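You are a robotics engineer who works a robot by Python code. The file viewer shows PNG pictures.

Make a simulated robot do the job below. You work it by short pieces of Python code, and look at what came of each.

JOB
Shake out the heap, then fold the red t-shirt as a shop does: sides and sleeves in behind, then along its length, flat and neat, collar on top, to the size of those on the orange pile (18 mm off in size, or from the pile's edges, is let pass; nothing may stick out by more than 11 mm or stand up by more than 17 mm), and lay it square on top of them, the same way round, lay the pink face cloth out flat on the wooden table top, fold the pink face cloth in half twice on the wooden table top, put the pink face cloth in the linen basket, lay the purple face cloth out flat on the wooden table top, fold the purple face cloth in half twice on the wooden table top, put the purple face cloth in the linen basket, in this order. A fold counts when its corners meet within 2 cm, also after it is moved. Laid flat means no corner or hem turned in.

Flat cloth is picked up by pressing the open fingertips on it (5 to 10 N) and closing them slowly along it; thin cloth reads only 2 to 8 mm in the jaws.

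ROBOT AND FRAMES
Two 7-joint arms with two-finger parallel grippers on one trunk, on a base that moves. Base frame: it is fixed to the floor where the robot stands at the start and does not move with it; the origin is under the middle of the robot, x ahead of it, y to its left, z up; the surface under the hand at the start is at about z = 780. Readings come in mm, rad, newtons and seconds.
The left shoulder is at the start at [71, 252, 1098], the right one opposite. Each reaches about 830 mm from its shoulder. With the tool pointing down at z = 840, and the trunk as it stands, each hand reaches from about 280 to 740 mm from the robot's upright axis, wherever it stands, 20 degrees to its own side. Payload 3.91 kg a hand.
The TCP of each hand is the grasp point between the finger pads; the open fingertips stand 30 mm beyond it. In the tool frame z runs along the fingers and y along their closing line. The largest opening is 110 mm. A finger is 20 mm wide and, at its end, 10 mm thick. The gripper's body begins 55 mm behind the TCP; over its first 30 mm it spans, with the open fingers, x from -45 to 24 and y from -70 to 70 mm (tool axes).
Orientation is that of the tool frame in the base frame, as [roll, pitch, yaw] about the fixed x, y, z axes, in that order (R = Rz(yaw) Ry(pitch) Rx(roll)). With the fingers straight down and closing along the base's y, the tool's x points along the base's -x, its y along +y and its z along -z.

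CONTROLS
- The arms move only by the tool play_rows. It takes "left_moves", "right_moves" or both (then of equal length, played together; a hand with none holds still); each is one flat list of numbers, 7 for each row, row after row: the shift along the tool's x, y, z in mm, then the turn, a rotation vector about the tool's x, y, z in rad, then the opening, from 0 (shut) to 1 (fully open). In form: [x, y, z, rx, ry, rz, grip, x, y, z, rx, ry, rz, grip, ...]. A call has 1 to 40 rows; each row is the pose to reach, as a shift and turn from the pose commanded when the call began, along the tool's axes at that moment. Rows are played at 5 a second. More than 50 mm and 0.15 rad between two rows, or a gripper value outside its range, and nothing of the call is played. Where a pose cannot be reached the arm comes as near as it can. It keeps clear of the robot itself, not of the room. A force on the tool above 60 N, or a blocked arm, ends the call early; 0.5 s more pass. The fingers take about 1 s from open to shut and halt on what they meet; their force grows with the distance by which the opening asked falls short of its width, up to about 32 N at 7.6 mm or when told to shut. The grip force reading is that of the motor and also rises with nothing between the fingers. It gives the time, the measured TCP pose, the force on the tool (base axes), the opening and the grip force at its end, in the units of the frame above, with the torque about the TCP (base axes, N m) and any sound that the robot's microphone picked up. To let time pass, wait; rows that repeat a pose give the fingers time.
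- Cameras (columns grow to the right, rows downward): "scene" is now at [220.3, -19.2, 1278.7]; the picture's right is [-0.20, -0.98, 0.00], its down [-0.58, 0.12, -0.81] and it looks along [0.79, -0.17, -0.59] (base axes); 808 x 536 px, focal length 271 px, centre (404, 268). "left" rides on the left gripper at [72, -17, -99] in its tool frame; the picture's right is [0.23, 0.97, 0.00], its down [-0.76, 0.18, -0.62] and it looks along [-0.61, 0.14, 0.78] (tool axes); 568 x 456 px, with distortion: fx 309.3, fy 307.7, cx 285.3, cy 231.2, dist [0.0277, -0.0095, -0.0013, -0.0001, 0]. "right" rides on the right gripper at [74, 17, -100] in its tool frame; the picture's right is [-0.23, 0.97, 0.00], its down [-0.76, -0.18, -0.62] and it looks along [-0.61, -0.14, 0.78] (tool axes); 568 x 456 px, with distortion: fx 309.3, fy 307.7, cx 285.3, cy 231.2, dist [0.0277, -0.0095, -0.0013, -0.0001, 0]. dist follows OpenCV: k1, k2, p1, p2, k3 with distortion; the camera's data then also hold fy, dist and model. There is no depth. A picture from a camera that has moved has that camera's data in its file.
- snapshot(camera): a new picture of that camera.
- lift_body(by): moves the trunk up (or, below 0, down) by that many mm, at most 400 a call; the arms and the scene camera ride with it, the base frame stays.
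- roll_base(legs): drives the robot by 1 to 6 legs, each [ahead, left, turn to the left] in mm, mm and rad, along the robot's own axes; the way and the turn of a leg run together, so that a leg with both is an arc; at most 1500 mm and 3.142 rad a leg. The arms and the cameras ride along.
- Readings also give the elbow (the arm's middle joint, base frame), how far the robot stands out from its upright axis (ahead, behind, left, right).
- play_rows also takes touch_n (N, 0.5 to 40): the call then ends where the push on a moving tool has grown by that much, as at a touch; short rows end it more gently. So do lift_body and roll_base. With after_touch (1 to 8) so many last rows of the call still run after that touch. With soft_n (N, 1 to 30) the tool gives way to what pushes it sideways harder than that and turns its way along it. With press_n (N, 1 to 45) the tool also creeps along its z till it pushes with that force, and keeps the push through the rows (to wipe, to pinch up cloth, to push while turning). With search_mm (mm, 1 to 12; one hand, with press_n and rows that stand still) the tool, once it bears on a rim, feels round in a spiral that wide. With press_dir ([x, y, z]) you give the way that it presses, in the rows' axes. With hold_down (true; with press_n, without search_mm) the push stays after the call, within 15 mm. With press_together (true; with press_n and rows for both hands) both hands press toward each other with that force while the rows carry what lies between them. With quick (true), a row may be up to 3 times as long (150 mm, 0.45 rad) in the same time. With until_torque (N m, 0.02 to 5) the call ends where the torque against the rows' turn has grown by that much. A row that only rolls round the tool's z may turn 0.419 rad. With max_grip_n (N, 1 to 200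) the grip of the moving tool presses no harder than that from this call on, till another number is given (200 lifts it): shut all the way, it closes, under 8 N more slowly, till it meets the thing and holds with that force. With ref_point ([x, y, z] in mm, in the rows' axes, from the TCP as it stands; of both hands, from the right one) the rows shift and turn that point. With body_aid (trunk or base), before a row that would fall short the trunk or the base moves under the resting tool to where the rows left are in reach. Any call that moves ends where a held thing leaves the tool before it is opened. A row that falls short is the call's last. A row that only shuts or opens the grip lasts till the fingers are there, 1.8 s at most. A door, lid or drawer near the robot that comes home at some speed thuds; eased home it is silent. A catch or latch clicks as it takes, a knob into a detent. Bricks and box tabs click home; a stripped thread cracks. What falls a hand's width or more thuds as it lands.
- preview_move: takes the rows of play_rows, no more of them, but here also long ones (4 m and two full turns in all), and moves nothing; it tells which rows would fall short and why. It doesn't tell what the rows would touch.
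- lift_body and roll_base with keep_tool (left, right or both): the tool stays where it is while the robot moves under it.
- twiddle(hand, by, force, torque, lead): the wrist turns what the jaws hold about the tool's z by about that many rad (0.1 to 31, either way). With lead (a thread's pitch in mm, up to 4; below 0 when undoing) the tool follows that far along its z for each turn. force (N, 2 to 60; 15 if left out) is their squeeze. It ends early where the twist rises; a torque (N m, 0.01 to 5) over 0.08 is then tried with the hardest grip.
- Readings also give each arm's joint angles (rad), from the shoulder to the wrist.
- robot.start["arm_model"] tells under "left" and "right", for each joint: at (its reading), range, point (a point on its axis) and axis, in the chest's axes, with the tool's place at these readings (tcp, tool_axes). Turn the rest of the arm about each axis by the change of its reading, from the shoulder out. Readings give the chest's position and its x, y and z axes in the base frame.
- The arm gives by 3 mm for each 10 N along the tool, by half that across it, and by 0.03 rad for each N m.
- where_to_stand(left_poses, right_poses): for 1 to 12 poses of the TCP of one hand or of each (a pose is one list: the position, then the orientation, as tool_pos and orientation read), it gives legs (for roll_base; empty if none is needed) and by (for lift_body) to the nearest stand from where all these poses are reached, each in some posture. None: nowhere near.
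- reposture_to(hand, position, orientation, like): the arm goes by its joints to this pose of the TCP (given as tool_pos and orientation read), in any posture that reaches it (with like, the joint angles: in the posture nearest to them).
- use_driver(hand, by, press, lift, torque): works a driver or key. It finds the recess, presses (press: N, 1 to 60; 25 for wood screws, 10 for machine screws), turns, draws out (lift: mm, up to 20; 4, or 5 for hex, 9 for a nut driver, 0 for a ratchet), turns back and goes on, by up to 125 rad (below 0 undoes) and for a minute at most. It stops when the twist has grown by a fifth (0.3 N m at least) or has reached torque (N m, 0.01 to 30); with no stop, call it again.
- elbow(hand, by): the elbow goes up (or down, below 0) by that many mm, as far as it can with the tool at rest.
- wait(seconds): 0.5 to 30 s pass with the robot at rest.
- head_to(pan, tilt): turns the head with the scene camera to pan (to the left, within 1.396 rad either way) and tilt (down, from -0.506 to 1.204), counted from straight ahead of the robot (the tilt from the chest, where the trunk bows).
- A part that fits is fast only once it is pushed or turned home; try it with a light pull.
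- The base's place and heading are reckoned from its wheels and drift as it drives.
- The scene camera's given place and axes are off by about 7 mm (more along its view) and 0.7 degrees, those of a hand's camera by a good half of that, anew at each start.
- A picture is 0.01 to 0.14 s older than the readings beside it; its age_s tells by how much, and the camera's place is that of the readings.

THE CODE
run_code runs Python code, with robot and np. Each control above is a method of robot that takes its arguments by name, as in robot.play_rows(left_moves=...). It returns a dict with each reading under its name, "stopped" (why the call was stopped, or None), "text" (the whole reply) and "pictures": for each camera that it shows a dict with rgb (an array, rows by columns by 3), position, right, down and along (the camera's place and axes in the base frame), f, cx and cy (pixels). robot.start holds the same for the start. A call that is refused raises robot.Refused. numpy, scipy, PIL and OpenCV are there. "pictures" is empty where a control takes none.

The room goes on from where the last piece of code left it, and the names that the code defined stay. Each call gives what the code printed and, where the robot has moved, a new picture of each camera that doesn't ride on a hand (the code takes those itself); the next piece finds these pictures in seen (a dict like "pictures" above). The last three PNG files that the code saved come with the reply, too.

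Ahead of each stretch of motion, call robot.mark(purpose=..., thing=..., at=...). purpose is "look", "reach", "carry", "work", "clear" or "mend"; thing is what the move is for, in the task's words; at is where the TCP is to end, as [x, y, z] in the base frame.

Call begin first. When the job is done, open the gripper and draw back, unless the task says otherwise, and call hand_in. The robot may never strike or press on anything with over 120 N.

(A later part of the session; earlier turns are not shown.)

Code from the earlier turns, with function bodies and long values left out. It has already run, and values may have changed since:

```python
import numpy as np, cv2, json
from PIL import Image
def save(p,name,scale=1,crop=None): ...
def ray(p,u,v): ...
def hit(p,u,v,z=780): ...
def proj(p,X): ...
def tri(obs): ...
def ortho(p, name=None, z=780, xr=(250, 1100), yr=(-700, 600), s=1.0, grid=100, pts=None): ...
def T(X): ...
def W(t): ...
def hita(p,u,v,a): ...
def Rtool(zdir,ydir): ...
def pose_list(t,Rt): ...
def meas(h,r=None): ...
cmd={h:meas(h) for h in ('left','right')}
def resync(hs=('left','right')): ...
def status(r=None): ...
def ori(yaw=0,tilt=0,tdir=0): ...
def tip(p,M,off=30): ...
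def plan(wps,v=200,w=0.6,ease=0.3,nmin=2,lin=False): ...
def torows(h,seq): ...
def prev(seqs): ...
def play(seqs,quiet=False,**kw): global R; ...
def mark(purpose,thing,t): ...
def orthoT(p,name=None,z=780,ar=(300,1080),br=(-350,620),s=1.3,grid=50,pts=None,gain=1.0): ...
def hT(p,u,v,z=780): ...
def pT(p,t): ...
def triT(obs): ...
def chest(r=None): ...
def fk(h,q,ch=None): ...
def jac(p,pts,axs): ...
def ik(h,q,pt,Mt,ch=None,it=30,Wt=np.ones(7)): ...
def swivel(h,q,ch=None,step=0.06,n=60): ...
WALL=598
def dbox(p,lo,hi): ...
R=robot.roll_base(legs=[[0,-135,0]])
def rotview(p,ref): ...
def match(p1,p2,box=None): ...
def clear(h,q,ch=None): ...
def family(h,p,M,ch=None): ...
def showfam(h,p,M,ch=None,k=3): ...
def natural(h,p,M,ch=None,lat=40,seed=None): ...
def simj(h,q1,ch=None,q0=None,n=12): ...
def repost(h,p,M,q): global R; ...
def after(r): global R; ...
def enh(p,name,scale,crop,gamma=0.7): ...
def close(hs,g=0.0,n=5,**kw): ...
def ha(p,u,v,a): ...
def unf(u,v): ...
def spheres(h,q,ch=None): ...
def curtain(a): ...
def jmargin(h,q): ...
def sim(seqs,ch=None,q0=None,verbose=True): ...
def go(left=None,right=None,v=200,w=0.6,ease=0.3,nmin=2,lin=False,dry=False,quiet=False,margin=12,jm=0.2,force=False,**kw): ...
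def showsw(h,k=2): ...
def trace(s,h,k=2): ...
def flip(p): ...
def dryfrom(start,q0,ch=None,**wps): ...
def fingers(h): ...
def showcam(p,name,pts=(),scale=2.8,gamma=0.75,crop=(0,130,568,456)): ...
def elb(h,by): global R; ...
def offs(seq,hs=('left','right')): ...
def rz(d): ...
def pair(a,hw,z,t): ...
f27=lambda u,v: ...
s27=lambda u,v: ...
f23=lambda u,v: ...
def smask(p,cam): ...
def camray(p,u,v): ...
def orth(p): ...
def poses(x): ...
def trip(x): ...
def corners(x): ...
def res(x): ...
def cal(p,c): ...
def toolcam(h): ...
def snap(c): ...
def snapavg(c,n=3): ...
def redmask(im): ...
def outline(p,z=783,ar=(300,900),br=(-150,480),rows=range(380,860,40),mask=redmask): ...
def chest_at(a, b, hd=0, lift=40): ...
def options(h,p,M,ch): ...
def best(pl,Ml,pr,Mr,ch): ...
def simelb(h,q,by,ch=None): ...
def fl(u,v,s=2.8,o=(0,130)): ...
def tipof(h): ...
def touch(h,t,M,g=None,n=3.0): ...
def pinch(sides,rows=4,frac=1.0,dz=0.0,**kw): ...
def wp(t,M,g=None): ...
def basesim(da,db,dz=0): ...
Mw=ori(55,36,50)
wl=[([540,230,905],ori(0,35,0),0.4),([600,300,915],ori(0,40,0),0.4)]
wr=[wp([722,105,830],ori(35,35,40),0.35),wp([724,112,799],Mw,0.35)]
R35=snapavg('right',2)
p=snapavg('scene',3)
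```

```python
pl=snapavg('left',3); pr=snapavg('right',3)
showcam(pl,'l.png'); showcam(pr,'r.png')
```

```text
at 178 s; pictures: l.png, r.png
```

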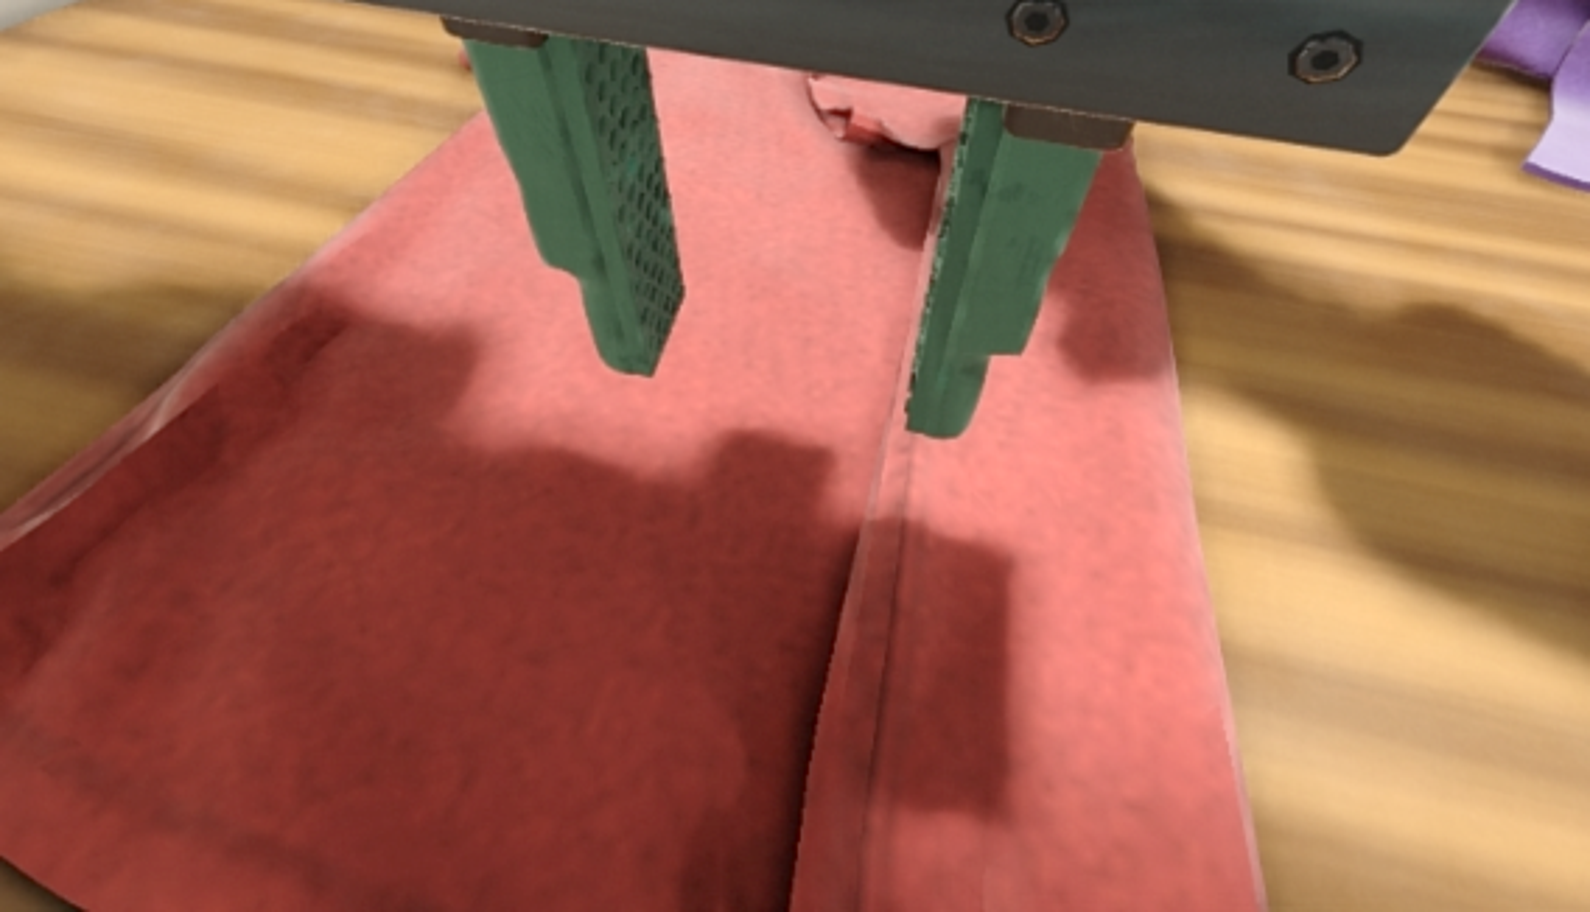

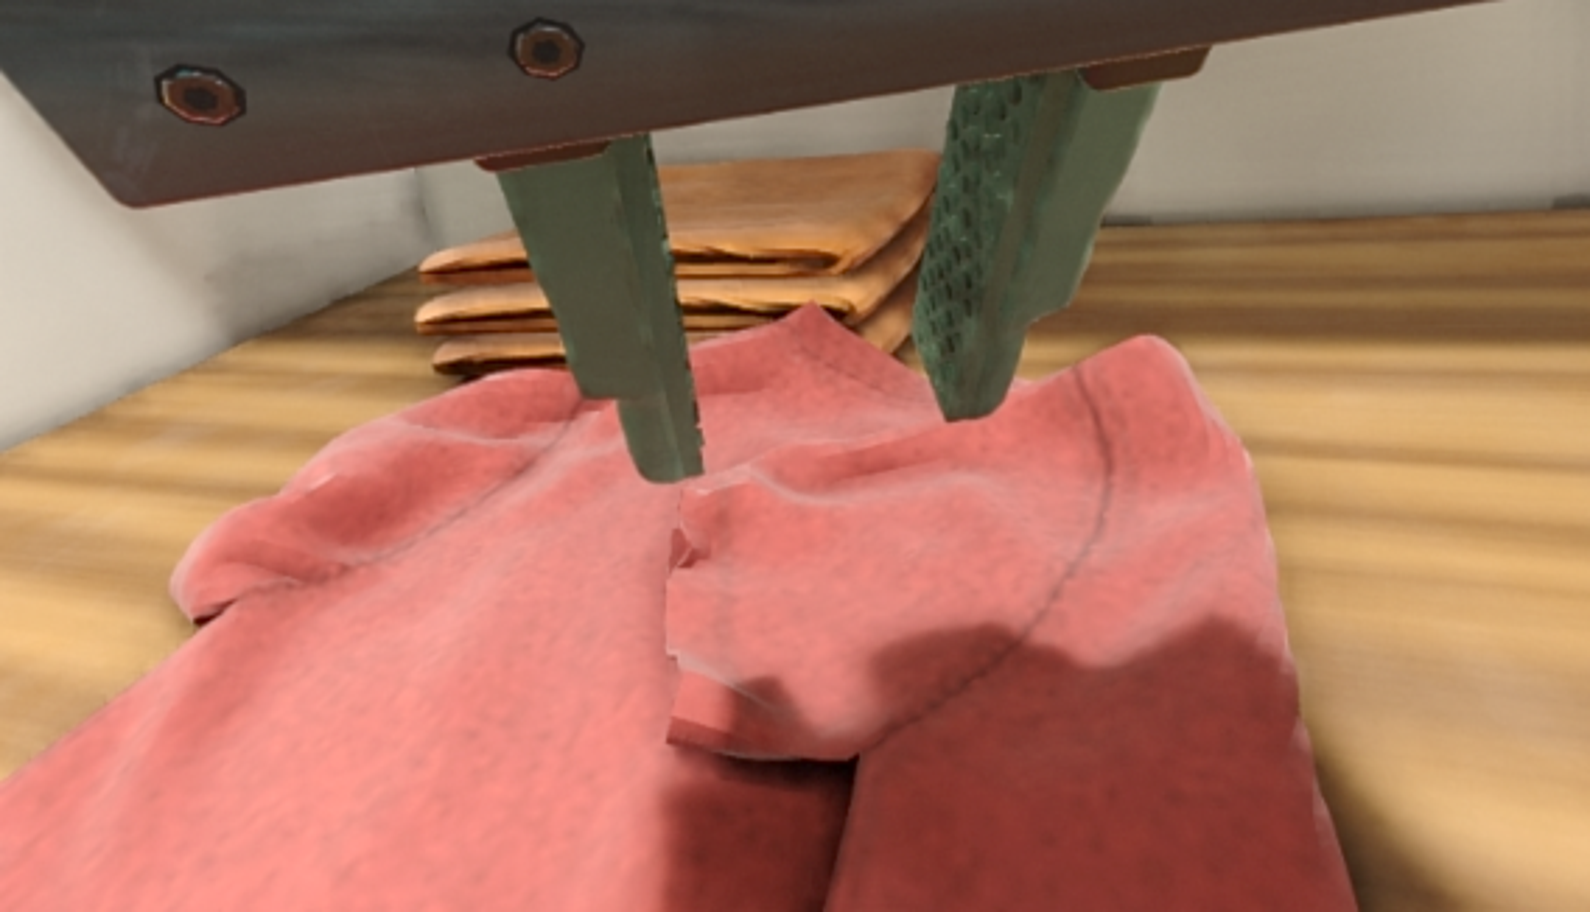

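```python
print(R['robot x, y, heading'],chest(), WALL, curtain(100),curtain(400))
q0={h:np.array(R[h+'_joint angles']) for h in ('left','right')}
ML=ori(-30,30,-10)
st,q=dryfrom(dict(cmd),q0,left=[wp((470,190,870),ori(0,18,0),0.4),wp((720,300,880),ML,0.4)],right=[wp((600,40,880),ori(15,25,10),0.35),wp((450,20,860),ori(0,10,0),0.35)])
for by in (-60,-100,-140):
    qq=simelb('left',q['left'],by); print(by,qq.round(2),fk('left',qq)[2][3].round(),jmargin('left',qq))
for ba,bb,hd in [(20,200,0),(40,200,0),(0,200,0),(20,180,0),(20,180,10),(40,170,15),(20,160,15),(40,150,20),(20,200,10)]:
    ch=chest_at(ba,bb,hd,40)
    o=[]
    for Mr in (ori(0,0,0),ori(0,20,90)):
        Ml=ori(-40,30,-40)
        b_=best(tip((795,345,783),Ml),Ml,tip((395,335,783),Mr),Mr,ch); o.append(b_[:6]+b_[8:])
    print(ba,bb,hd,o)
```

```text
[79.1, 107.4, -0.327] (array([  85.95,  129.41, 1150.  ]), array([[ 0.9 , -0.  ,  0.44],
       [ 0.  ,  1.  ,  0.  ],
       [-0.44,  0.  ,  0.9 ]])) 598 -482.77777777777777 -476.1111111111111
  sim left ikerr 0.2 jm 0.41 j6 {'wall': (-27, 'elbow')} q [ 1.95  0.57 -1.67  1.46  1.13 -1.05  0.5 ] elb [ 397.  537. 1116.]
  sim right ikerr 0.2 jm 0.04 j6 {} q [ 1.35  0.51 -1.06  2.2   0.95 -1.97  1.38] elb [ 351. -259.  961.]
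  arm-arm 52
--
-60 [ 1.7   0.55 -1.27  1.46  0.94 -1.25  0.37] [ 388.  531. 1053.] (0.7549057093856268, 6)
-100 [ 1.56  0.49 -1.03  1.46  0.81 -1.37  0.27] [ 381.  516. 1015.] (0.6398722998431186, 6)
-140 [ 1.41  0.38 -0.76  1.46  0.63 -1.49  0.13] [372. 487. 973.] (0.5158753019880211, 6)
20 200 0 [(-999,), (-999,)]
40 200 0 [(21, 35, 83, 24, 0.36, 0.25, array([ 415.,  486., 1028.]), array([ 399.,   26., 1007.])), (42, 51, 54, 67, 0.36, 0.44, array([ 409.,  470., 1009.]), array([345., -35., 911.]))]
0 200 0 [(-999,), (-999,)]
20 180 0 [(-999,), (-999,)]
20 180 10 [(-999,), (-999,)]
40 170 15 [(-999,), (-999,)]
20 160 15 [(-999,), (-999,)]
40 150 20 [(-999,), (-999,)]
20 200 10 [(-999,), (-999,)]
at 178 s; pictures: none, as the robot has not moved
```

```python
for ba,bb,hd,lf in [(40,200,0,40),(40,185,0,40),(40,170,0,40),(50,190,0,40),(40,200,0,0),(30,190,0,0),(50,180,6,40),(50,170,10,0)]:
    ch=chest_at(ba,bb,hd,lf)
    for Ml,nm in ((ori(-40,30,-40),'a'),(ori(-30,35,-30),'b'),(ori(-20,35,-20),'c')):
        o=[]
        for Mr in (ori(0,0,0),ori(0,12,90),ori(25,15,25)):
            b_=best(tip((795,345,783),Ml),Ml,tip((395,335,783),Mr),Mr,ch); o.append((b_[:6],)+tuple(list(x.astype(int)) for x in b_[8:]))
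        print(ba,bb,hd,lf,nm,str(o).replace('np.int64',''))
```

```text
40 200 0 40 a [((21, 35, 83, 24, 0.36, 0.25), [(415), (486), (1028)], [(399), (26), (1007)]), ((42, 51, 72, 51, 0.36, 0.37), [(409), (470), (1009)], [(366), (-12), (939)]), ((33, 35, 82, 61, 0.36, 0.32), [(415), (486), (1028)], [(384), (6), (970)])]
40 200 0 40 b [((21, 29, 83, 29, 0.58, 0.25), [(389), (492), (973)], [(399), (26), (1007)]), ((37, 37, 72, 43, 0.55, 0.34), [(387), (484), (967)], [(429), (-4), (1087)]), ((33, 37, 82, 37, 0.55, 0.32), [(387), (484), (967)], [(384), (6), (970)])]
40 200 0 40 c [((21, 34, 83, 26, 0.56, 0.25), [(384), (487), (964)], [(399), (26), (1007)]), ((34, 34, 72, 45, 0.56, 0.34), [(384), (487), (964)], [(429), (-4), (1087)]), ((33, 34, 82, 38, 0.56, 0.32), [(384), (487), (964)], [(384), (6), (970)])]
40 185 0 40 a [((12, 44, 83, 14, 0.37, 0.21), [(412), (477), (1022)], [(395), (26), (1008)]), ((40, 56, 72, 45, 0.37, 0.35), [(408), (464), (1008)], [(401), (-19), (998)]), ((24, 38, 82, 75, 0.37, 0.27), [(427), (483), (1073)], [(393), (6), (992)])]
40 185 0 40 b [((12, 35, 83, 23, 0.61, 0.21), [(387), (486), (973)], [(395), (26), (1008)]), ((38, 44, 72, 38, 0.57, 0.34), [(385), (477), (967)], [(378), (-16), (958)]), ((24, 27, 82, 54, 0.63, 0.27), [(390), (494), (980)], [(393), (6), (992)])]
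40 185 0 40 c [((12, 40, 83, 21, 0.59, 0.21), [(382), (481), (963)], [(395), (26), (1008)]), ((40, 40, 72, 40, 0.59, 0.35), [(382), (481), (963)], [(401), (-19), (998)]), ((24, 31, 82, 45, 0.62, 0.27), [(385), (490), (971)], [(393), (6), (992)])]
40 170 0 40 a [((2, 44, 83, 30, 0.37, 0.16), [(425), (477), (1074)], [(390), (26), (1009)]), ((31, 56, 72, 38, 0.37, 0.3), [(407), (458), (1007)], [(399), (-19), (999)]), ((16, 56, 82, 29, 0.37, 0.23), [(407), (458), (1007)], [(379), (5), (974)])]
40 170 0 40 b [((2, 11, 83, 62, 0.62, 0.16), [(419), (510), (1081)], [(390), (26), (1009)]), ((31, 41, 72, 42, 0.63, 0.3), [(386), (480), (973)], [(399), (-19), (999)]), ((16, 41, 82, 37, 0.63, 0.23), [(386), (480), (973)], [(379), (5), (974)])]
40 170 0 40 c [((2, 12, 83, 61, 0.6, 0.16), [(420), (509), (1085)], [(390), (26), (1009)]), ((31, 44, 72, 34, 0.62, 0.3), [(380), (475), (963)], [(399), (-19), (999)]), ((16, 44, 82, 27, 0.62, 0.23), [(380), (475), (963)], [(379), (5), (974)])]
50 190 0 40 a [((15, 40, 83, 16, 0.5, 0.22), [(410), (481), (993)], [(404), (26), (1004)]), ((43, 47, 72, 45, 0.5, 0.36), [(408), (474), (988)], [(410), (-19), (995)]), ((27, 40, 82, 52, 0.5, 0.28), [(410), (481), (993)], [(390), (7), (968)])]
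50 190 0 40 b [((15, 23, 83, 36, 0.63, 0.22), [(391), (498), (964)], [(404), (26), (1004)]), ((33, 33, 72, 42, 0.59, 0.33), [(388), (488), (957)], [(433), (-10), (1062)]), ((27, 33, 82, 36, 0.59, 0.28), [(388), (488), (957)], [(390), (7), (968)])]
50 190 0 40 c [((15, 29, 83, 26, 0.61, 0.22), [(386), (492), (955)], [(404), (26), (1004)]), ((33, 41, 63, 33, 0.57, 0.32), [(382), (480), (947)], [(357), (-7), (920)]), ((27, 29, 82, 38, 0.61, 0.28), [(386), (492), (955)], [(390), (7), (968)])]
40 200 0 0 a [((20, 27, 83, 29, 0.58, 0.25), [(413), (494), (959)], [(422), (28), (1004)]), ((36, 36, 72, 38, 0.55, 0.37), [(411), (485), (953)], [(398), (-12), (930)]), ((30, 36, 82, 38, 0.55, 0.3), [(411), (485), (953)], [(409), (11), (961)])]
40 200 0 0 b [((19, 25, 83, 19, 0.58, 0.25), [(393), (496), (923)], [(415), (28), (983)]), ((28, 37, 72, 28, 0.54, 0.37), [(390), (484), (917)], [(398), (-12), (930)]), ((25, 25, 82, 33, 0.58, 0.3), [(393), (496), (923)], [(409), (11), (961)])]
40 200 0 0 c [((20, 21, 83, 22, 0.6, 0.25), [(392), (500), (922)], [(422), (28), (1004)]), ((31, 33, 72, 31, 0.56, 0.31), [(388), (488), (914)], [(440), (7), (1115)]), ((22, 33, 82, 22, 0.56, 0.26), [(388), (488), (914)], [(435), (23), (1057)])]
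30 190 0 0 a [((15, 43, 83, 16, 0.49, 0.22), [(408), (478), (971)], [(411), (27), (1007)]), ((39, 43, 72, 39, 0.49, 0.35), [(408), (478), (971)], [(400), (-16), (955)]), ((25, 26, 82, 64, 0.49, 0.28), [(413), (495), (990)], [(409), (9), (987)])]
30 190 0 0 b [((15, 26, 83, 22, 0.61, 0.22), [(391), (495), (939)], [(411), (27), (1007)]), ((32, 36, 72, 32, 0.58, 0.34), [(388), (485), (932)], [(389), (-13), (934)]), ((25, 26, 82, 36, 0.61, 0.28), [(391), (495), (939)], [(409), (9), (987)])]
30 190 0 0 c [((15, 22, 83, 26, 0.63, 0.22), [(390), (499), (938)], [(411), (27), (1007)]), ((32, 32, 72, 35, 0.6, 0.33), [(387), (489), (930)], [(430), (-9), (1069)]), ((25, 32, 82, 27, 0.6, 0.28), [(387), (489), (930)], [(409), (9), (987)])]
50 180 6 40 a [((-999,),), ((-999,),), ((-999,),)]
50 180 6 40 b [((31, 31, 83, 39, 0.44, 0.31), [(409), (490), (1072)], [(429), (28), (1003)]), ((44, 44, 72, 51, 0.44, 0.37), [(386), (472), (998)], [(463), (8), (1107)]), ((40, 43, 82, 42, 0.44, 0.35), [(388), (478), (1003)], [(425), (13), (987)])]
50 180 6 40 c [((29, 29, 83, 44, 0.54, 0.3), [(410), (492), (1078)], [(444), (33), (1045)]), ((44, 44, 72, 44, 0.48, 0.37), [(380), (472), (986)], [(463), (8), (1107)]), ((40, 42, 82, 41, 0.5, 0.35), [(383), (479), (993)], [(425), (13), (987)])]
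50 170 10 0 a [((-999,),), ((-999,),), ((-999,),)]
50 170 10 0 b [((30, 30, 83, 32, 0.47, 0.3), [(402), (491), (1052)], [(477), (51), (1092)]), ((42, 44, 72, 42, 0.45, 0.38), [(385), (476), (978)], [(483), (27), (1134)]), ((39, 39, 82, 45, 0.47, 0.36), [(387), (482), (985)], [(475), (34), (1029)])]
50 170 10 0 c [((27, 27, 83, 37, 0.5, 0.3), [(402), (494), (1058)], [(477), (51), (1092)]), ((38, 44, 72, 38, 0.45, 0.38), [(381), (477), (968)], [(483), (27), (1134)]), ((38, 38, 82, 41, 0.47, 0.34), [(383), (483), (975)], [(463), (27), (980)])]
at 178 s; pictures: none, as the robot has not moved
```

```python
q0={h:np.array(R[h+'_joint angles']) for h in ('left','right')}
st,q=dryfrom(dict(cmd),q0,right=[wp((600,30,880),ori(20,25,20),0.35),wp((480,0,860),ori(25,20,25),0.35)])
ML=ori(-30,32,-30)
pL=tip((735,290,880),ML)
for qq in options('left',pL,ML,None):
    if 0.5<abs(qq[2])<1.0 or True:
        cl=min(min(v[0] for v in clear('left',q0['left']+(qq-q0['left'])*s).values()) for s in np.linspace(0,1,15))
        zz=min(fk('left',q0['left']+(qq-q0['left'])*s)[0][2] for s in np.linspace(0,1,15))
        print(qq.round(2),fk('left',qq)[2][3].round(),round(cl),round(zz),round(jmargin('left',qq)[0],2))
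```

```text
  sim right ikerr 0.0 jm 0.29 j6 {} q [ 1.29  0.67 -1.01  2.26  0.87 -1.72  0.84] elb [ 321. -309.  967.]
--
[ 1.38  0.34 -0.62  1.35  0.75 -1.41  0.  ] [372. 476. 967.] 43 879 0.59
[ 1.31 -0.38  0.42  1.35 -0.21 -1.63 -0.75] [357. 272. 954.] -4 879 0.03
[ 1.29 -0.32  0.33  1.35 -0.13 -1.64 -0.68] [357. 288. 946.] 3 879 0.08
[ 1.27 -0.26  0.24  1.35 -0.05 -1.65 -0.62] [357. 304. 939.] 11 879 0.14
[ 1.26 -0.2   0.16  1.35  0.03 -1.65 -0.55] [357. 321. 933.] 23 879 0.2
[ 1.25 -0.14  0.07  1.35  0.12 -1.64 -0.48] [358. 339. 930.] 37 879 0.26
[ 1.25 -0.08 -0.01  1.35  0.2  -1.63 -0.42] [359. 357. 928.] 43 879 0.33
[ 1.25 -0.01 -0.09  1.35  0.28 -1.61 -0.35] [360. 376. 928.] 43 879 0.39
[ 1.26  0.05 -0.18  1.35  0.37 -1.59 -0.29] [361. 394. 930.] 43 879 0.41
[ 1.27  0.11 -0.26  1.35  0.45 -1.57 -0.22] [363. 412. 934.] 43 879 0.44
[ 1.29  0.17 -0.35  1.35  0.53 -1.53 -0.16] [365. 429. 940.] 43 879 0.47
[ 1.32  0.23 -0.44  1.35  0.6  -1.5  -0.1 ] [367. 446. 947.] 43 879 0.51
[ 1.35  0.29 -0.53  1.35  0.68 -1.46 -0.05] [369. 462. 956.] 43 879 0.55
[ 1.42  0.39 -0.72  1.35  0.82 -1.37  0.05] [374. 490. 979.] 31 879 0.64
[ 1.47  0.43 -0.82  1.35  0.89 -1.32  0.09] [377. 501. 992.] 20 879 0.69
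[ 1.52  0.47 -0.92  1.35  0.95 -1.27  0.13] [ 379.  511. 1006.] 10 879 0.74
[ 1.57  0.5  -1.02  1.35  1.01 -1.21  0.17] [ 382.  520. 1020.] 1 879 0.79
[ 1.63  0.53 -1.13  1.35  1.07 -1.16  0.2 ] [ 384.  527. 1035.] -6 879 0.85
[ 1.69  0.55 -1.23  1.35  1.13 -1.11  0.23] [ 387.  532. 1051.] -11 879 0.9
[ 1.75  0.56 -1.34  1.35  1.19 -1.05  0.26] [ 389.  536. 1066.] -15 879 0.95
[ 1.82  0.57 -1.45  1.35  1.24 -1.    0.28] [ 392.  538. 1082.] -17 877 0.98
[ 1.88  0.58 -1.55  1.35  1.3  -0.94  0.3 ] [ 394.  539. 1097.] -18 874 0.98
[ 1.95  0.58 -1.66  1.35  1.36 -0.89  0.32] [ 396.  539. 1113.] -18 870 0.91
[ 2.01  0.57 -1.77  1.35  1.42 -0.83  0.34] [ 398.  537. 1129.] -16 866 0.8
[ 2.07  0.55 -1.87  1.35  1.48 -0.77  0.35] [ 400.  534. 1144.] -13 861 0.69
at 178 s; pictures: none, as the robot has not moved
```

```python
mark('reach','red t-shirt',(500,10,890))
go(right=[wp((520,10,860),ori(25,20,25),0.31)],v=220)
ML=ori(-30,32,-30); pL=tip((735,255,880),ML)
qq=min(options('left',pL,ML,None),key=lambda q_:abs(fk('left',q_)[2][3][1]-410)+0.5*abs(fk('left',q_)[2][3][2]-940))
q0={h:np.array(R[h+'_joint angles']) for h in ('left','right')}
path=[q0['left']+(qq-q0['left'])*s for s in np.linspace(0,1,15)]
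cl=min(min(v[0] for v in clear('left',q_).values()) for q_ in path)
dm=min(min(np.linalg.norm(c1-c2)-r1-r2 for _,c1,r1 in spheres('left',q_) for _,c2,r2 in spheres('right',q0['right'])) for q_ in path)
print(qq,cl,dm,[fk('left',q_)[0].round() for q_ in path[::3]])
assert cl>30 and dm>10
mark('reach','red t-shirt',pL)
repost('left',pL,ML,qq)
```

```text
sim right ikerr 0.2 jm 0.32 j6 {} q [ 1.34  0.61 -1.01  2.11  0.88 -1.68  0.77] elb [ 337. -292.  971.]
right joints allow a turn about the tool's z of: [2.618, -4.014]|stops so far: 4
t 179.9 stopped None
  left [442.  170.6 878.5] z [ 0.26 -0.   -0.97] y [-0.  1. -0.] w 44.0 gf 0.0 F [ 0.7 -0.4 -0.2] elb [ 417.  478. 1077.] q [ 1.84  0.38 -1.64  2.12  1.09 -1.59  1.74]
  right [511.6   5.5 888.4] z [ 0.31  0.15 -0.94] y [-0.43  0.9   0.  ] w 36.0 gf 0.1 F [ 0.2 -0.3 -0.1] elb [ 340. -294.  975.] q [ 1.36  0.62 -1.03  2.11  0.89 -1.67  0.77]
[ 1.3   0.11 -0.38  1.33  0.48 -1.53 -0.12] 42.678415293266596 15.91606061545086 [array([442., 171., 879.]), array([514., 124., 927.]), array([587., 119., 968.]), array([655., 154., 981.]), array([705., 216., 951.])]
t 183.6 stopped None
  left [720.9 263.2 905. ] z [ 0.46 -0.27 -0.85] y [ 0.5   0.87 -0.  ] w 44.0 gf 0.1 F [ 0.7 -0.8 -0.4] elb [367. 408. 940.] q [ 1.3   0.11 -0.38  1.34  0.48 -1.52 -0.12]
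  right [511.7   5.6 888.4] z [ 0.31  0.15 -0.94] y [-0.43  0.9   0.  ] w 36.0 gf 0.0 F [-0.1 -0.1  0. ] elb [ 340. -294.  976.] q [ 1.36  0.62 -1.03  2.1   0.89 -1.67  0.77]
['stands out: [720.0, 290.0, 340.0, 500.0]', 'stops so far: 4']
at 184 s; pictures: scene
```

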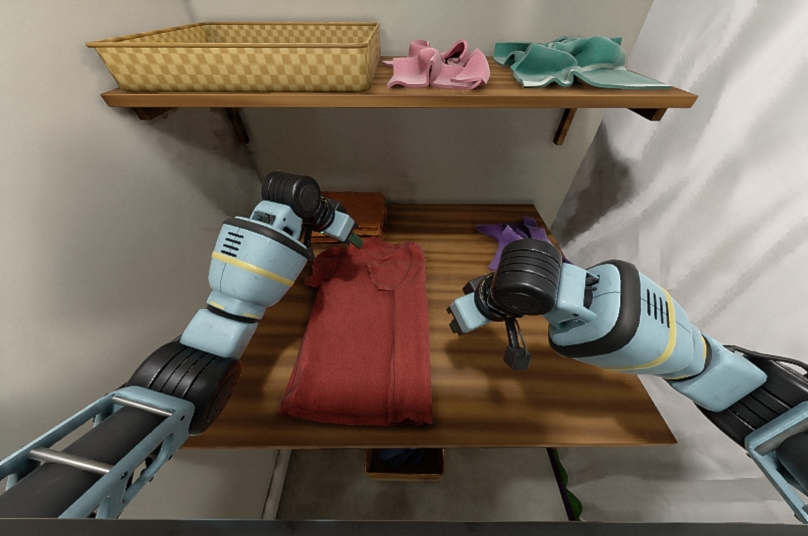

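```python
p0=snapavg('scene',3)
orthoT(p0,'ortho0.png',785,(320,900),(0,450),2,50,gain=1.5)
mark('reach','red t-shirt',(721,325,905))
after(robot.roll_base(legs=[[0,62,0]]))
p=snapavg('scene',3); pl=snapavg('left',3)
orthoT(p,'ortho.png',785,(320,900),(0,450),2,50,gain=1.5)
showcam(pl,'l.png')
```

```text
t 185.2 stopped None
  left [720.  325.2 905. ] z [ 0.46 -0.27 -0.85] y [ 0.5   0.87 -0.  ] w 44.0 gf 0.0 F [ 0.8 -0.5 -0.5] elb [367. 471. 940.] q [ 1.3   0.11 -0.38  1.34  0.48 -1.52 -0.12]
  right [510.9  67.8 888.7] z [ 0.31  0.15 -0.94] y [-0.43  0.9   0.  ] w 36.0 gf 0.0 F [-0.2 -0.3 -0.2] elb [ 339. -232.  976.] q [ 1.36  0.62 -1.03  2.1   0.89 -1.67  0.77]
base [ 42.28 193.19] 0.006 [720.0, 290.0, 340.0, 500.0] chest [  85.3   191.67 1150.2 ] [ 0.9   0.   -0.44] [-404.0, 110.0]
at 185 s; pictures: scene, ortho0.png, ortho.png, l.png
```

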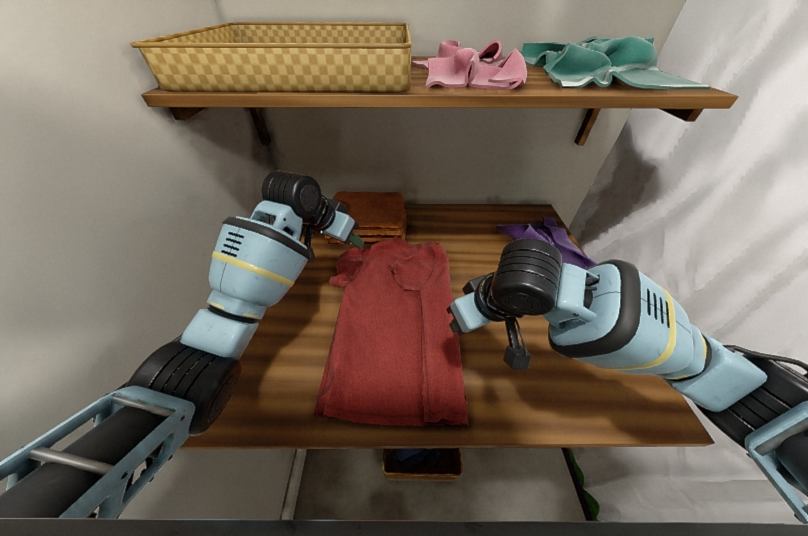

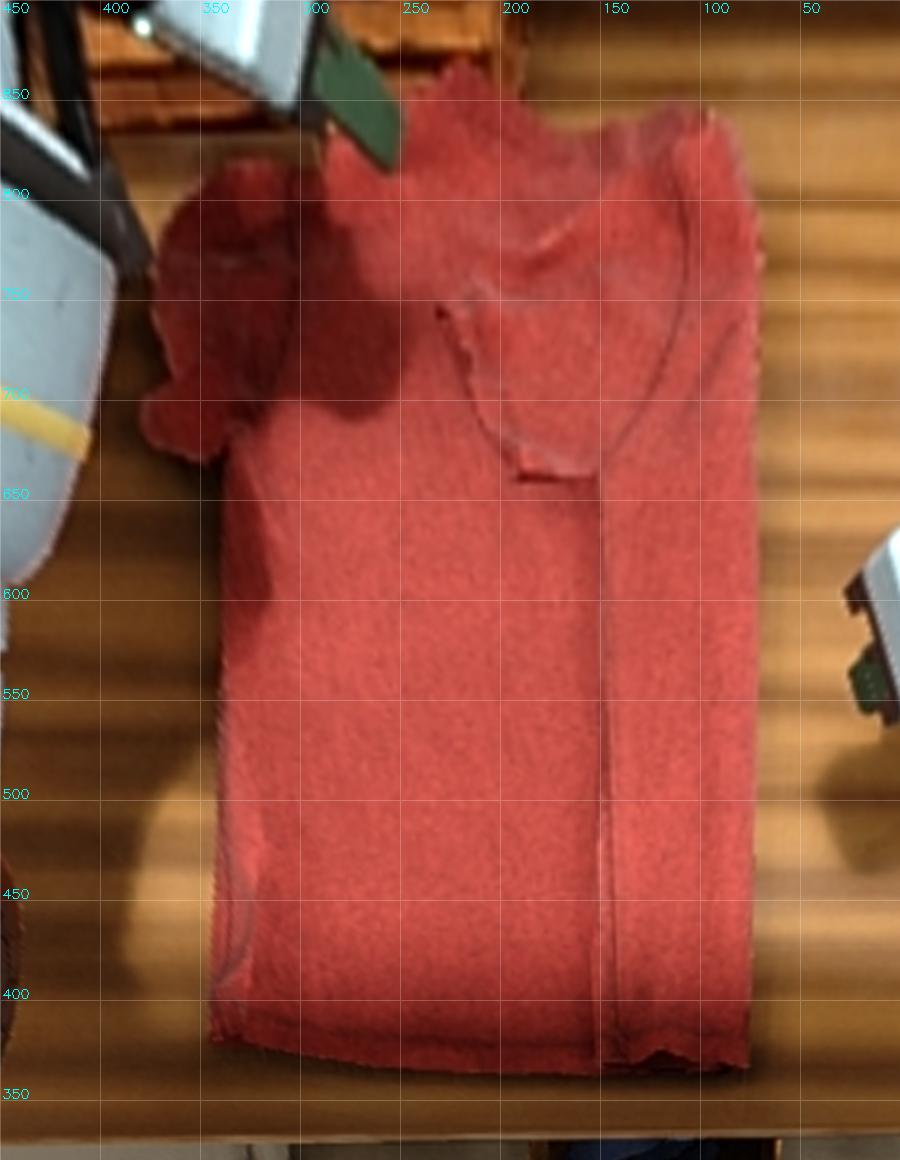

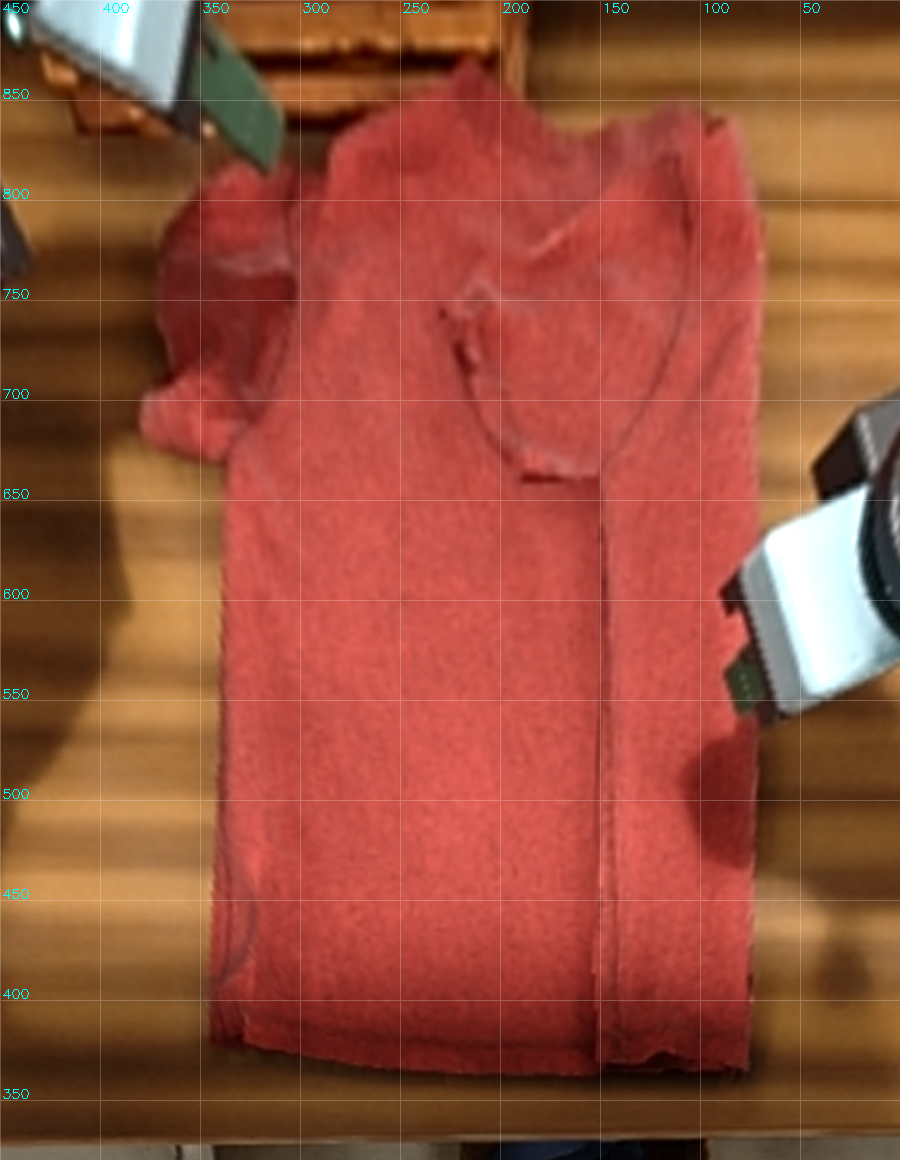

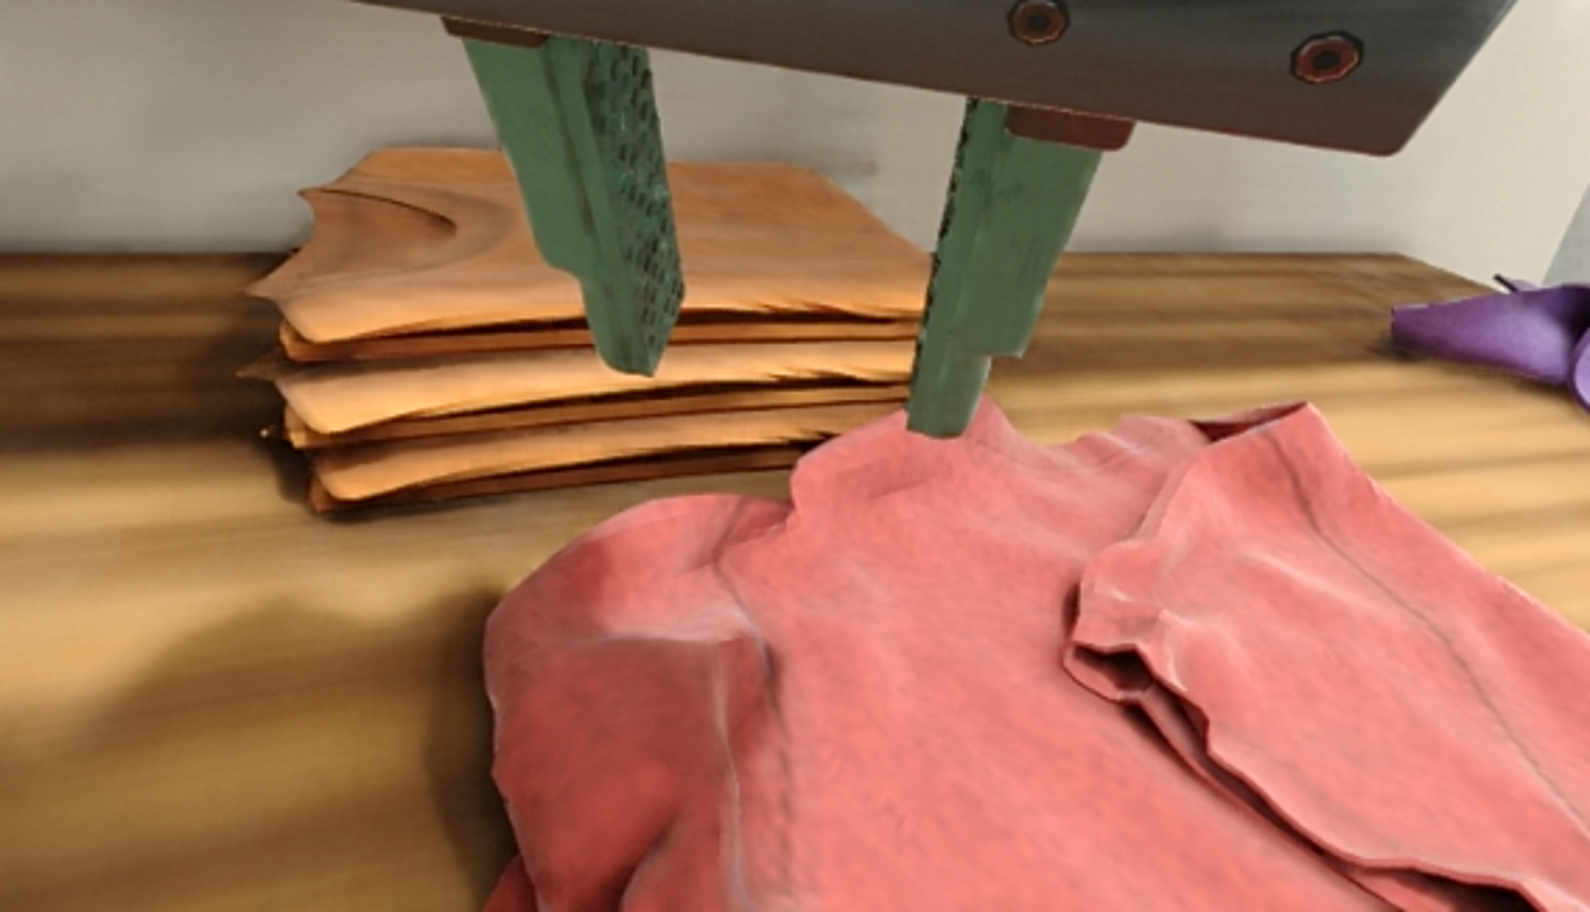

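```python
ims=[]
for z in (783,795):
    ims.append(np.hstack([orthoT(q_,None,z,(660,880),(200,420),3,20,gain=g_) for q_,g_ in ((p,1.6),(pl,1.0))]))
Image.fromarray(np.vstack(ims)).save('o.png'); print(T(p['position']),T(pl['position']))
```

```text
[ 234.64  188.18 1304.07] [603.92 370.22 952.61]
at 185 s; pictures: o.png
```

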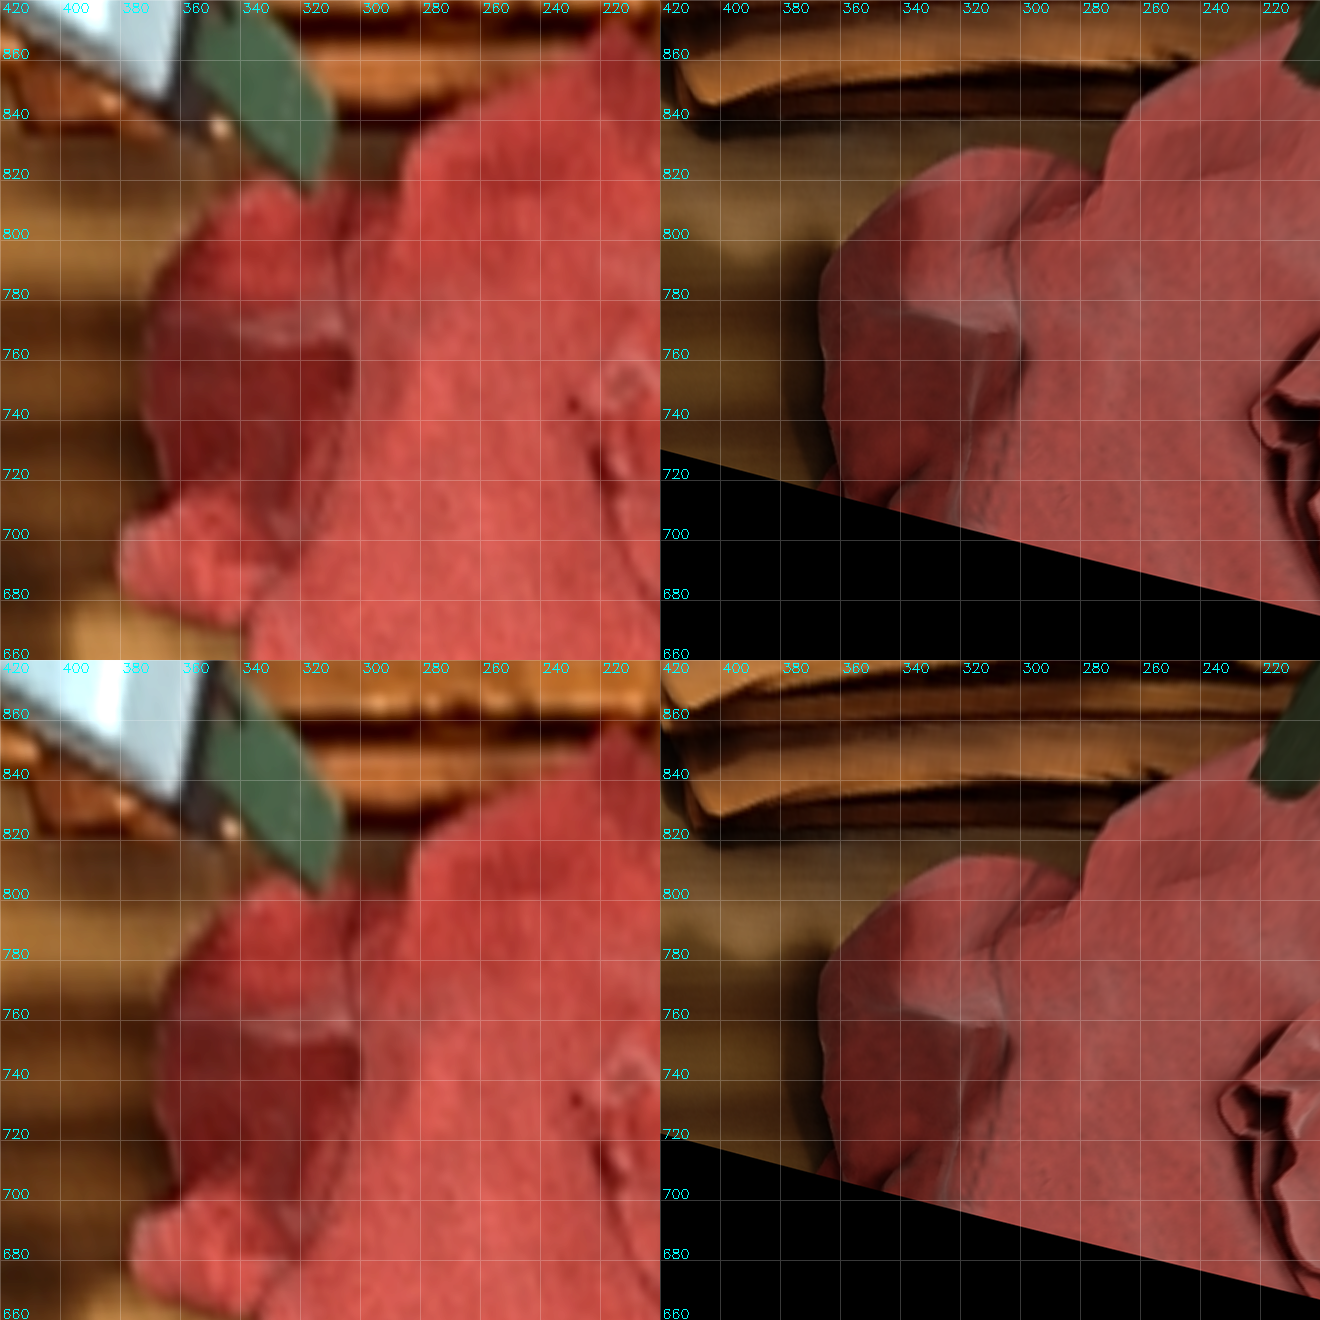

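```python
q0={h:np.array(R[h+'_joint angles']) for h in ('left','right')}
MR=ori(25,15,25); ML=ori(-48,30,-48)
st,q=dryfrom(dict(cmd),q0,right=[wp((430,220,850),MR,0.31),wp((398,338,812),MR,0.31)],left=[wp((765,328,860),ori(-40,31,-40),0.4),wp((792,338,830),ML,0.4)])
st,q=dryfrom(st,q,right=[wp((398,338,783),MR,0.31)],left=[wp((792,338,783),ML,0.4)])
for yl,tl,td in ((30,35,-10),(40,35,0),(20,35,-20)):
    print('variant',yl,tl,td)
    st2,q2=dryfrom(st,q,right=[wp((398,315,828),ori(20,18,45)),wp((394,265,850),ori(10,20,65)),wp((390,220,830),ori(5,22,75)),wp((388,205,797),ori(0,25,80))],
        left=[wp((786,315,835),ori(-35,32,-40)),wp((786,260,860),ori(-10,33,-25)),wp((786,205,840),ori(yl*0.7,tl,td-5)),wp((786,190,805),ori(yl,tl,td))])
```

```text
sim right ikerr 0.2 jm 0.1 j6 {} q [ 1.34 -0.14 -1.38  1.73  0.65 -1.82  1.18] elb [358.  18. 939.]
  sim left ikerr 0.3 jm 0.41 j4 {'wall': (48, 'elbow'), 'shelf': (65, 'wrist')} q [ 1.57  0.06 -0.37  0.61  0.7  -1.27 -0.72] elb [ 412.  456. 1017.]
  arm-arm 25
--
  sim right ikerr 0.1 jm 0.2 j6 {'table': (71, 'elbow')} q [ 1.31 -0.13 -1.42  1.7   0.61 -1.76  1.17] elb [352.  13. 929.]
  sim left ikerr 0.2 jm 0.2 j4 {'wall': (67, 'elbow'), 'table': (56, 'cam')} q [ 1.59  0.02 -0.36  0.4   0.71 -1.12 -0.83] elb [ 415.  443. 1024.]
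  arm-arm 18
--
variant 30 35 -10
  sim right ikerr 0.2 jm 0.18 j6 {'table': (34, 'elbow')} q [ 1.    0.37 -1.03  2.18  0.78 -1.61  1.33] elb [ 283. -157.  876.]
  sim left ikerr 0.1 jm 0.12 j2 {'wall': (66, 'elbow'), 'shelf': (71, 'wrist'), 'table': (66, 'cam')} q [ 1.44 -0.29 -0.37  0.65 -0.02 -1.07  1.01] elb [381. 341. 990.]
  arm-arm 24
--
variant 40 35 0
  sim right ikerr 0.3 jm 0.18 j6 {'table': (35, 'elbow')} q [ 1.    0.37 -1.03  2.18  0.77 -1.61  1.33] elb [ 283. -157.  876.]
  sim left ikerr 0.2 jm 0.07 j2 {'wall': (66, 'elbow'), 'shelf': (71, 'wrist'), 'table': (67, 'cam')} q [ 1.49 -0.33 -0.38  0.55 -0.14 -1.07  1.25] elb [ 384.  326. 1005.]
  arm-arm 24
--
variant 20 35 -20
  sim right ikerr 0.2 jm 0.18 j6 {'table': (34, 'elbow')} q [ 1.    0.37 -1.03  2.18  0.78 -1.61  1.33] elb [ 283. -157.  876.]
  sim left ikerr 0.2 jm 0.15 j2 {'wall': (66, 'elbow'), 'shelf': (71, 'wrist'), 'table': (66, 'cam')} q [ 1.44 -0.25 -0.36  0.68  0.12 -1.06  0.77] elb [383. 353. 985.]
  arm-arm 24
--
at 185 s; pictures: none, as the robot has not moved
```

```python
for er,el_,tl0 in ((60,0,38),(100,0,38),(100,15,36)):
    print('=====',er,el_,tl0)
    q0={h:np.array(R[h+'_joint angles']) for h in ('left','right')}
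    q0['right']=simelb('right',q0['right'],er); 
    if el_: q0['left']=simelb('left',q0['left'],el_)
    print(fk('right',q0['right'])[2][3].round(),fk('left',q0['left'])[2][3].round())
    MR=ori(25,15,25); ML=ori(-42,tl0,-42)
    st,q=dryfrom(dict(cmd),q0,right=[wp((430,220,850),MR,0.31),wp((398,338,812),MR,0.31)],left=[wp((765,328,860),ori(-36,34,-36),0.4),wp((792,338,830),ML,0.4)])
    st,q=dryfrom(st,q,right=[wp((398,338,783),MR,0.31)],left=[wp((792,338,783),ML,0.4)])
    yl,tl,td=25,42,-15
    st2,q2=dryfrom(st,q,right=[wp((398,315,828),ori(20,18,45)),wp((394,265,850),ori(10,20,65)),wp((390,220,830),ori(5,22,75)),wp((388,205,797),ori(0,25,80))],
        left=[wp((786,315,835),ori(-32,39,-38)),wp((786,260,860),ori(-10,40,-28)),wp((786,205,840),ori(yl*0.7,tl,td-5)),wp((786,190,805),ori(yl,tl,td))])
```

```text
===== 60 0 38
[ 358. -252. 1039.] [367. 470. 940.]
  sim right ikerr 0.2 jm 0.28 j2 {} q [ 1.55 -0.12 -1.54  1.73  0.85 -1.67  1.35] elb [394.  11. 991.]
  sim left ikerr 0.3 jm 0.49 j6 {'wall': (47, 'elbow'), 'shelf': (71, 'wrist')} q [ 1.41  0.11 -0.33  0.87  0.69 -1.21 -0.59] elb [388. 472. 970.]
  arm-arm 12
--
  sim right ikerr 0.1 jm 0.28 j2 {} q [ 1.51 -0.11 -1.59  1.7   0.81 -1.61  1.34] elb [388.   9. 979.]
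  sim left ikerr 0.2 jm 0.49 j2 {'wall': (50, 'elbow'), 'table': (36, 'cam')} q [ 1.39  0.09 -0.32  0.75  0.7  -1.09 -0.67] elb [385. 465. 965.]
  arm-arm 12
--
  sim right ikerr 0.0 jm 0.32 j2 {'table': (70, 'body')} q [ 1.27  0.48 -1.3   2.18  0.89 -1.4   1.53] elb [ 335. -187.  935.]
  sim left ikerr 0.0 jm 0.13 j2 {'wall': (55, 'elbow'), 'table': (51, 'cam')} q [ 1.31 -0.27 -0.3   0.85 -0.06 -1.    0.86] elb [360. 347. 952.]
  arm-arm 15
--
===== 100 0 38
[ 367. -256. 1076.] [367. 470. 940.]
  sim right ikerr 0.2 jm 0.28 j2 {} q [ 1.67 -0.12 -1.64  1.73  0.96 -1.57  1.43] elb [ 409.   12. 1025.]
  sim left ikerr 0.3 jm 0.49 j6 {'wall': (47, 'elbow'), 'shelf': (71, 'wrist')} q [ 1.41  0.11 -0.33  0.87  0.69 -1.21 -0.59] elb [388. 472. 970.]
  arm-arm 12
--
  sim right ikerr 0.1 jm 0.28 j2 {} q [ 1.63 -0.12 -1.69  1.7   0.91 -1.52  1.42] elb [ 404.   11. 1012.]
  sim left ikerr 0.2 jm 0.49 j2 {'wall': (50, 'elbow'), 'table': (36, 'cam')} q [ 1.39  0.09 -0.32  0.75  0.7  -1.09 -0.67] elb [385. 465. 965.]
  arm-arm 12
--
  sim right ikerr 0.0 jm 0.31 j2 {'table': (70, 'body')} q [ 1.43  0.51 -1.47  2.18  0.94 -1.27  1.62] elb [ 360. -194.  972.]
  sim left ikerr 0.0 jm 0.13 j2 {'wall': (55, 'elbow'), 'table': (51, 'cam')} q [ 1.31 -0.27 -0.3   0.85 -0.06 -1.    0.86] elb [360. 347. 952.]
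  arm-arm 15
--
===== 100 15 36
[ 367. -256. 1076.] [373. 501. 954.]
  sim right ikerr 0.2 jm 0.28 j2 {} q [ 1.67 -0.12 -1.64  1.73  0.96 -1.57  1.43] elb [ 409.   12. 1025.]
  sim left ikerr 0.3 jm 0.56 j6 {'wall': (19, 'elbow'), 'shelf': (71, 'wrist')} q [ 1.46  0.17 -0.51  0.84  0.82 -1.18 -0.52] elb [394. 486. 985.]
  arm-arm 32
--
  sim right ikerr 0.1 jm 0.28 j2 {} q [ 1.63 -0.12 -1.69  1.7   0.91 -1.52  1.42] elb [ 404.   11. 1012.]
  sim left ikerr 0.2 jm 0.51 j4 {'wall': (37, 'elbow'), 'table': (41, 'cam')} q [ 1.44  0.13 -0.51  0.71  0.83 -1.07 -0.61] elb [392. 475. 978.]
  arm-arm 32
--
  sim right ikerr 0.0 jm 0.31 j2 {'table': (70, 'body')} q [ 1.43  0.51 -1.47  2.18  0.93 -1.27  1.62] elb [ 360. -194.  972.]
  sim left ikerr 0.0 jm 0.2 j2 {'wall': (37, 'elbow'), 'table': (54, 'cam')} q [ 1.34 -0.2  -0.48  0.85  0.07 -1.    0.97] elb [368. 366. 955.]
  arm-arm 34
--
at 185 s; pictures: none, as the robot has not moved
```

```python
mark('reach','red t-shirt',tip((398,338,812),ori(25,15,25)))
elb('right',80); resync()
MR=ori(25,15,25); ML=ori(-42,35,-42)
go(right=[wp((450,170,855),ori(25,18,25),0.31),wp((405,285,830),MR,0.31)],left=[wp((765,328,865),ori(-36,34,-36),0.4),wp((790,338,835),ML,0.4)],v=180)
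pl=snapavg('left',2); pr=snapavg('right',2)
showcam(pl,'l.png',[(792,338,783),(792,338,805)]); showcam(pr,'r.png',[(398,338,783),(382,344,783)])
```

```text
elbow right [ 363. -255. 1057.] [ 1.7   0.72 -1.43  2.1   1.04 -1.42  0.94] None
  sim left ikerr 0.1 jm 0.5 j6 {'wall': (47, 'elbow'), 'shelf': (70, 'wrist')} q [ 1.44  0.1  -0.34  0.85  0.67 -1.26 -0.57] elb [393. 469. 979.]
  sim right ikerr 0.2 jm 0.34 j6 {} q [ 1.63  0.03 -1.55  1.91  0.93 -1.66  1.39] elb [ 412.  -40. 1012.]
  arm-arm 55
left joints allow a turn about the tool's z of: [2.618, -3.142]|right joints allow a turn about the tool's z of: [1.92, -4.712]|stops so far: 4
t 188.6 stopped None
  left [777.6 348.7 860. ] z [ 0.42 -0.38 -0.82] y [ 0.67  0.74 -0.  ] w 44.0 gf 0.0 F [ 0.7 -0.8 -0.6] elb [393. 468. 980.] q [ 1.44  0.1  -0.34  0.85  0.66 -1.26 -0.56]
  right [397.7 281.2 859.2] z [ 0.24  0.11 -0.96] y [-0.42  0.91  0.  ] w 36.0 gf 0.1 F [ 0.  -0.3  0.1] elb [ 413.  -41. 1013.] q [ 1.63  0.04 -1.56  1.92  0.93 -1.66  1.4 ]
at 189 s; pictures: scene, l.png, r.png
```

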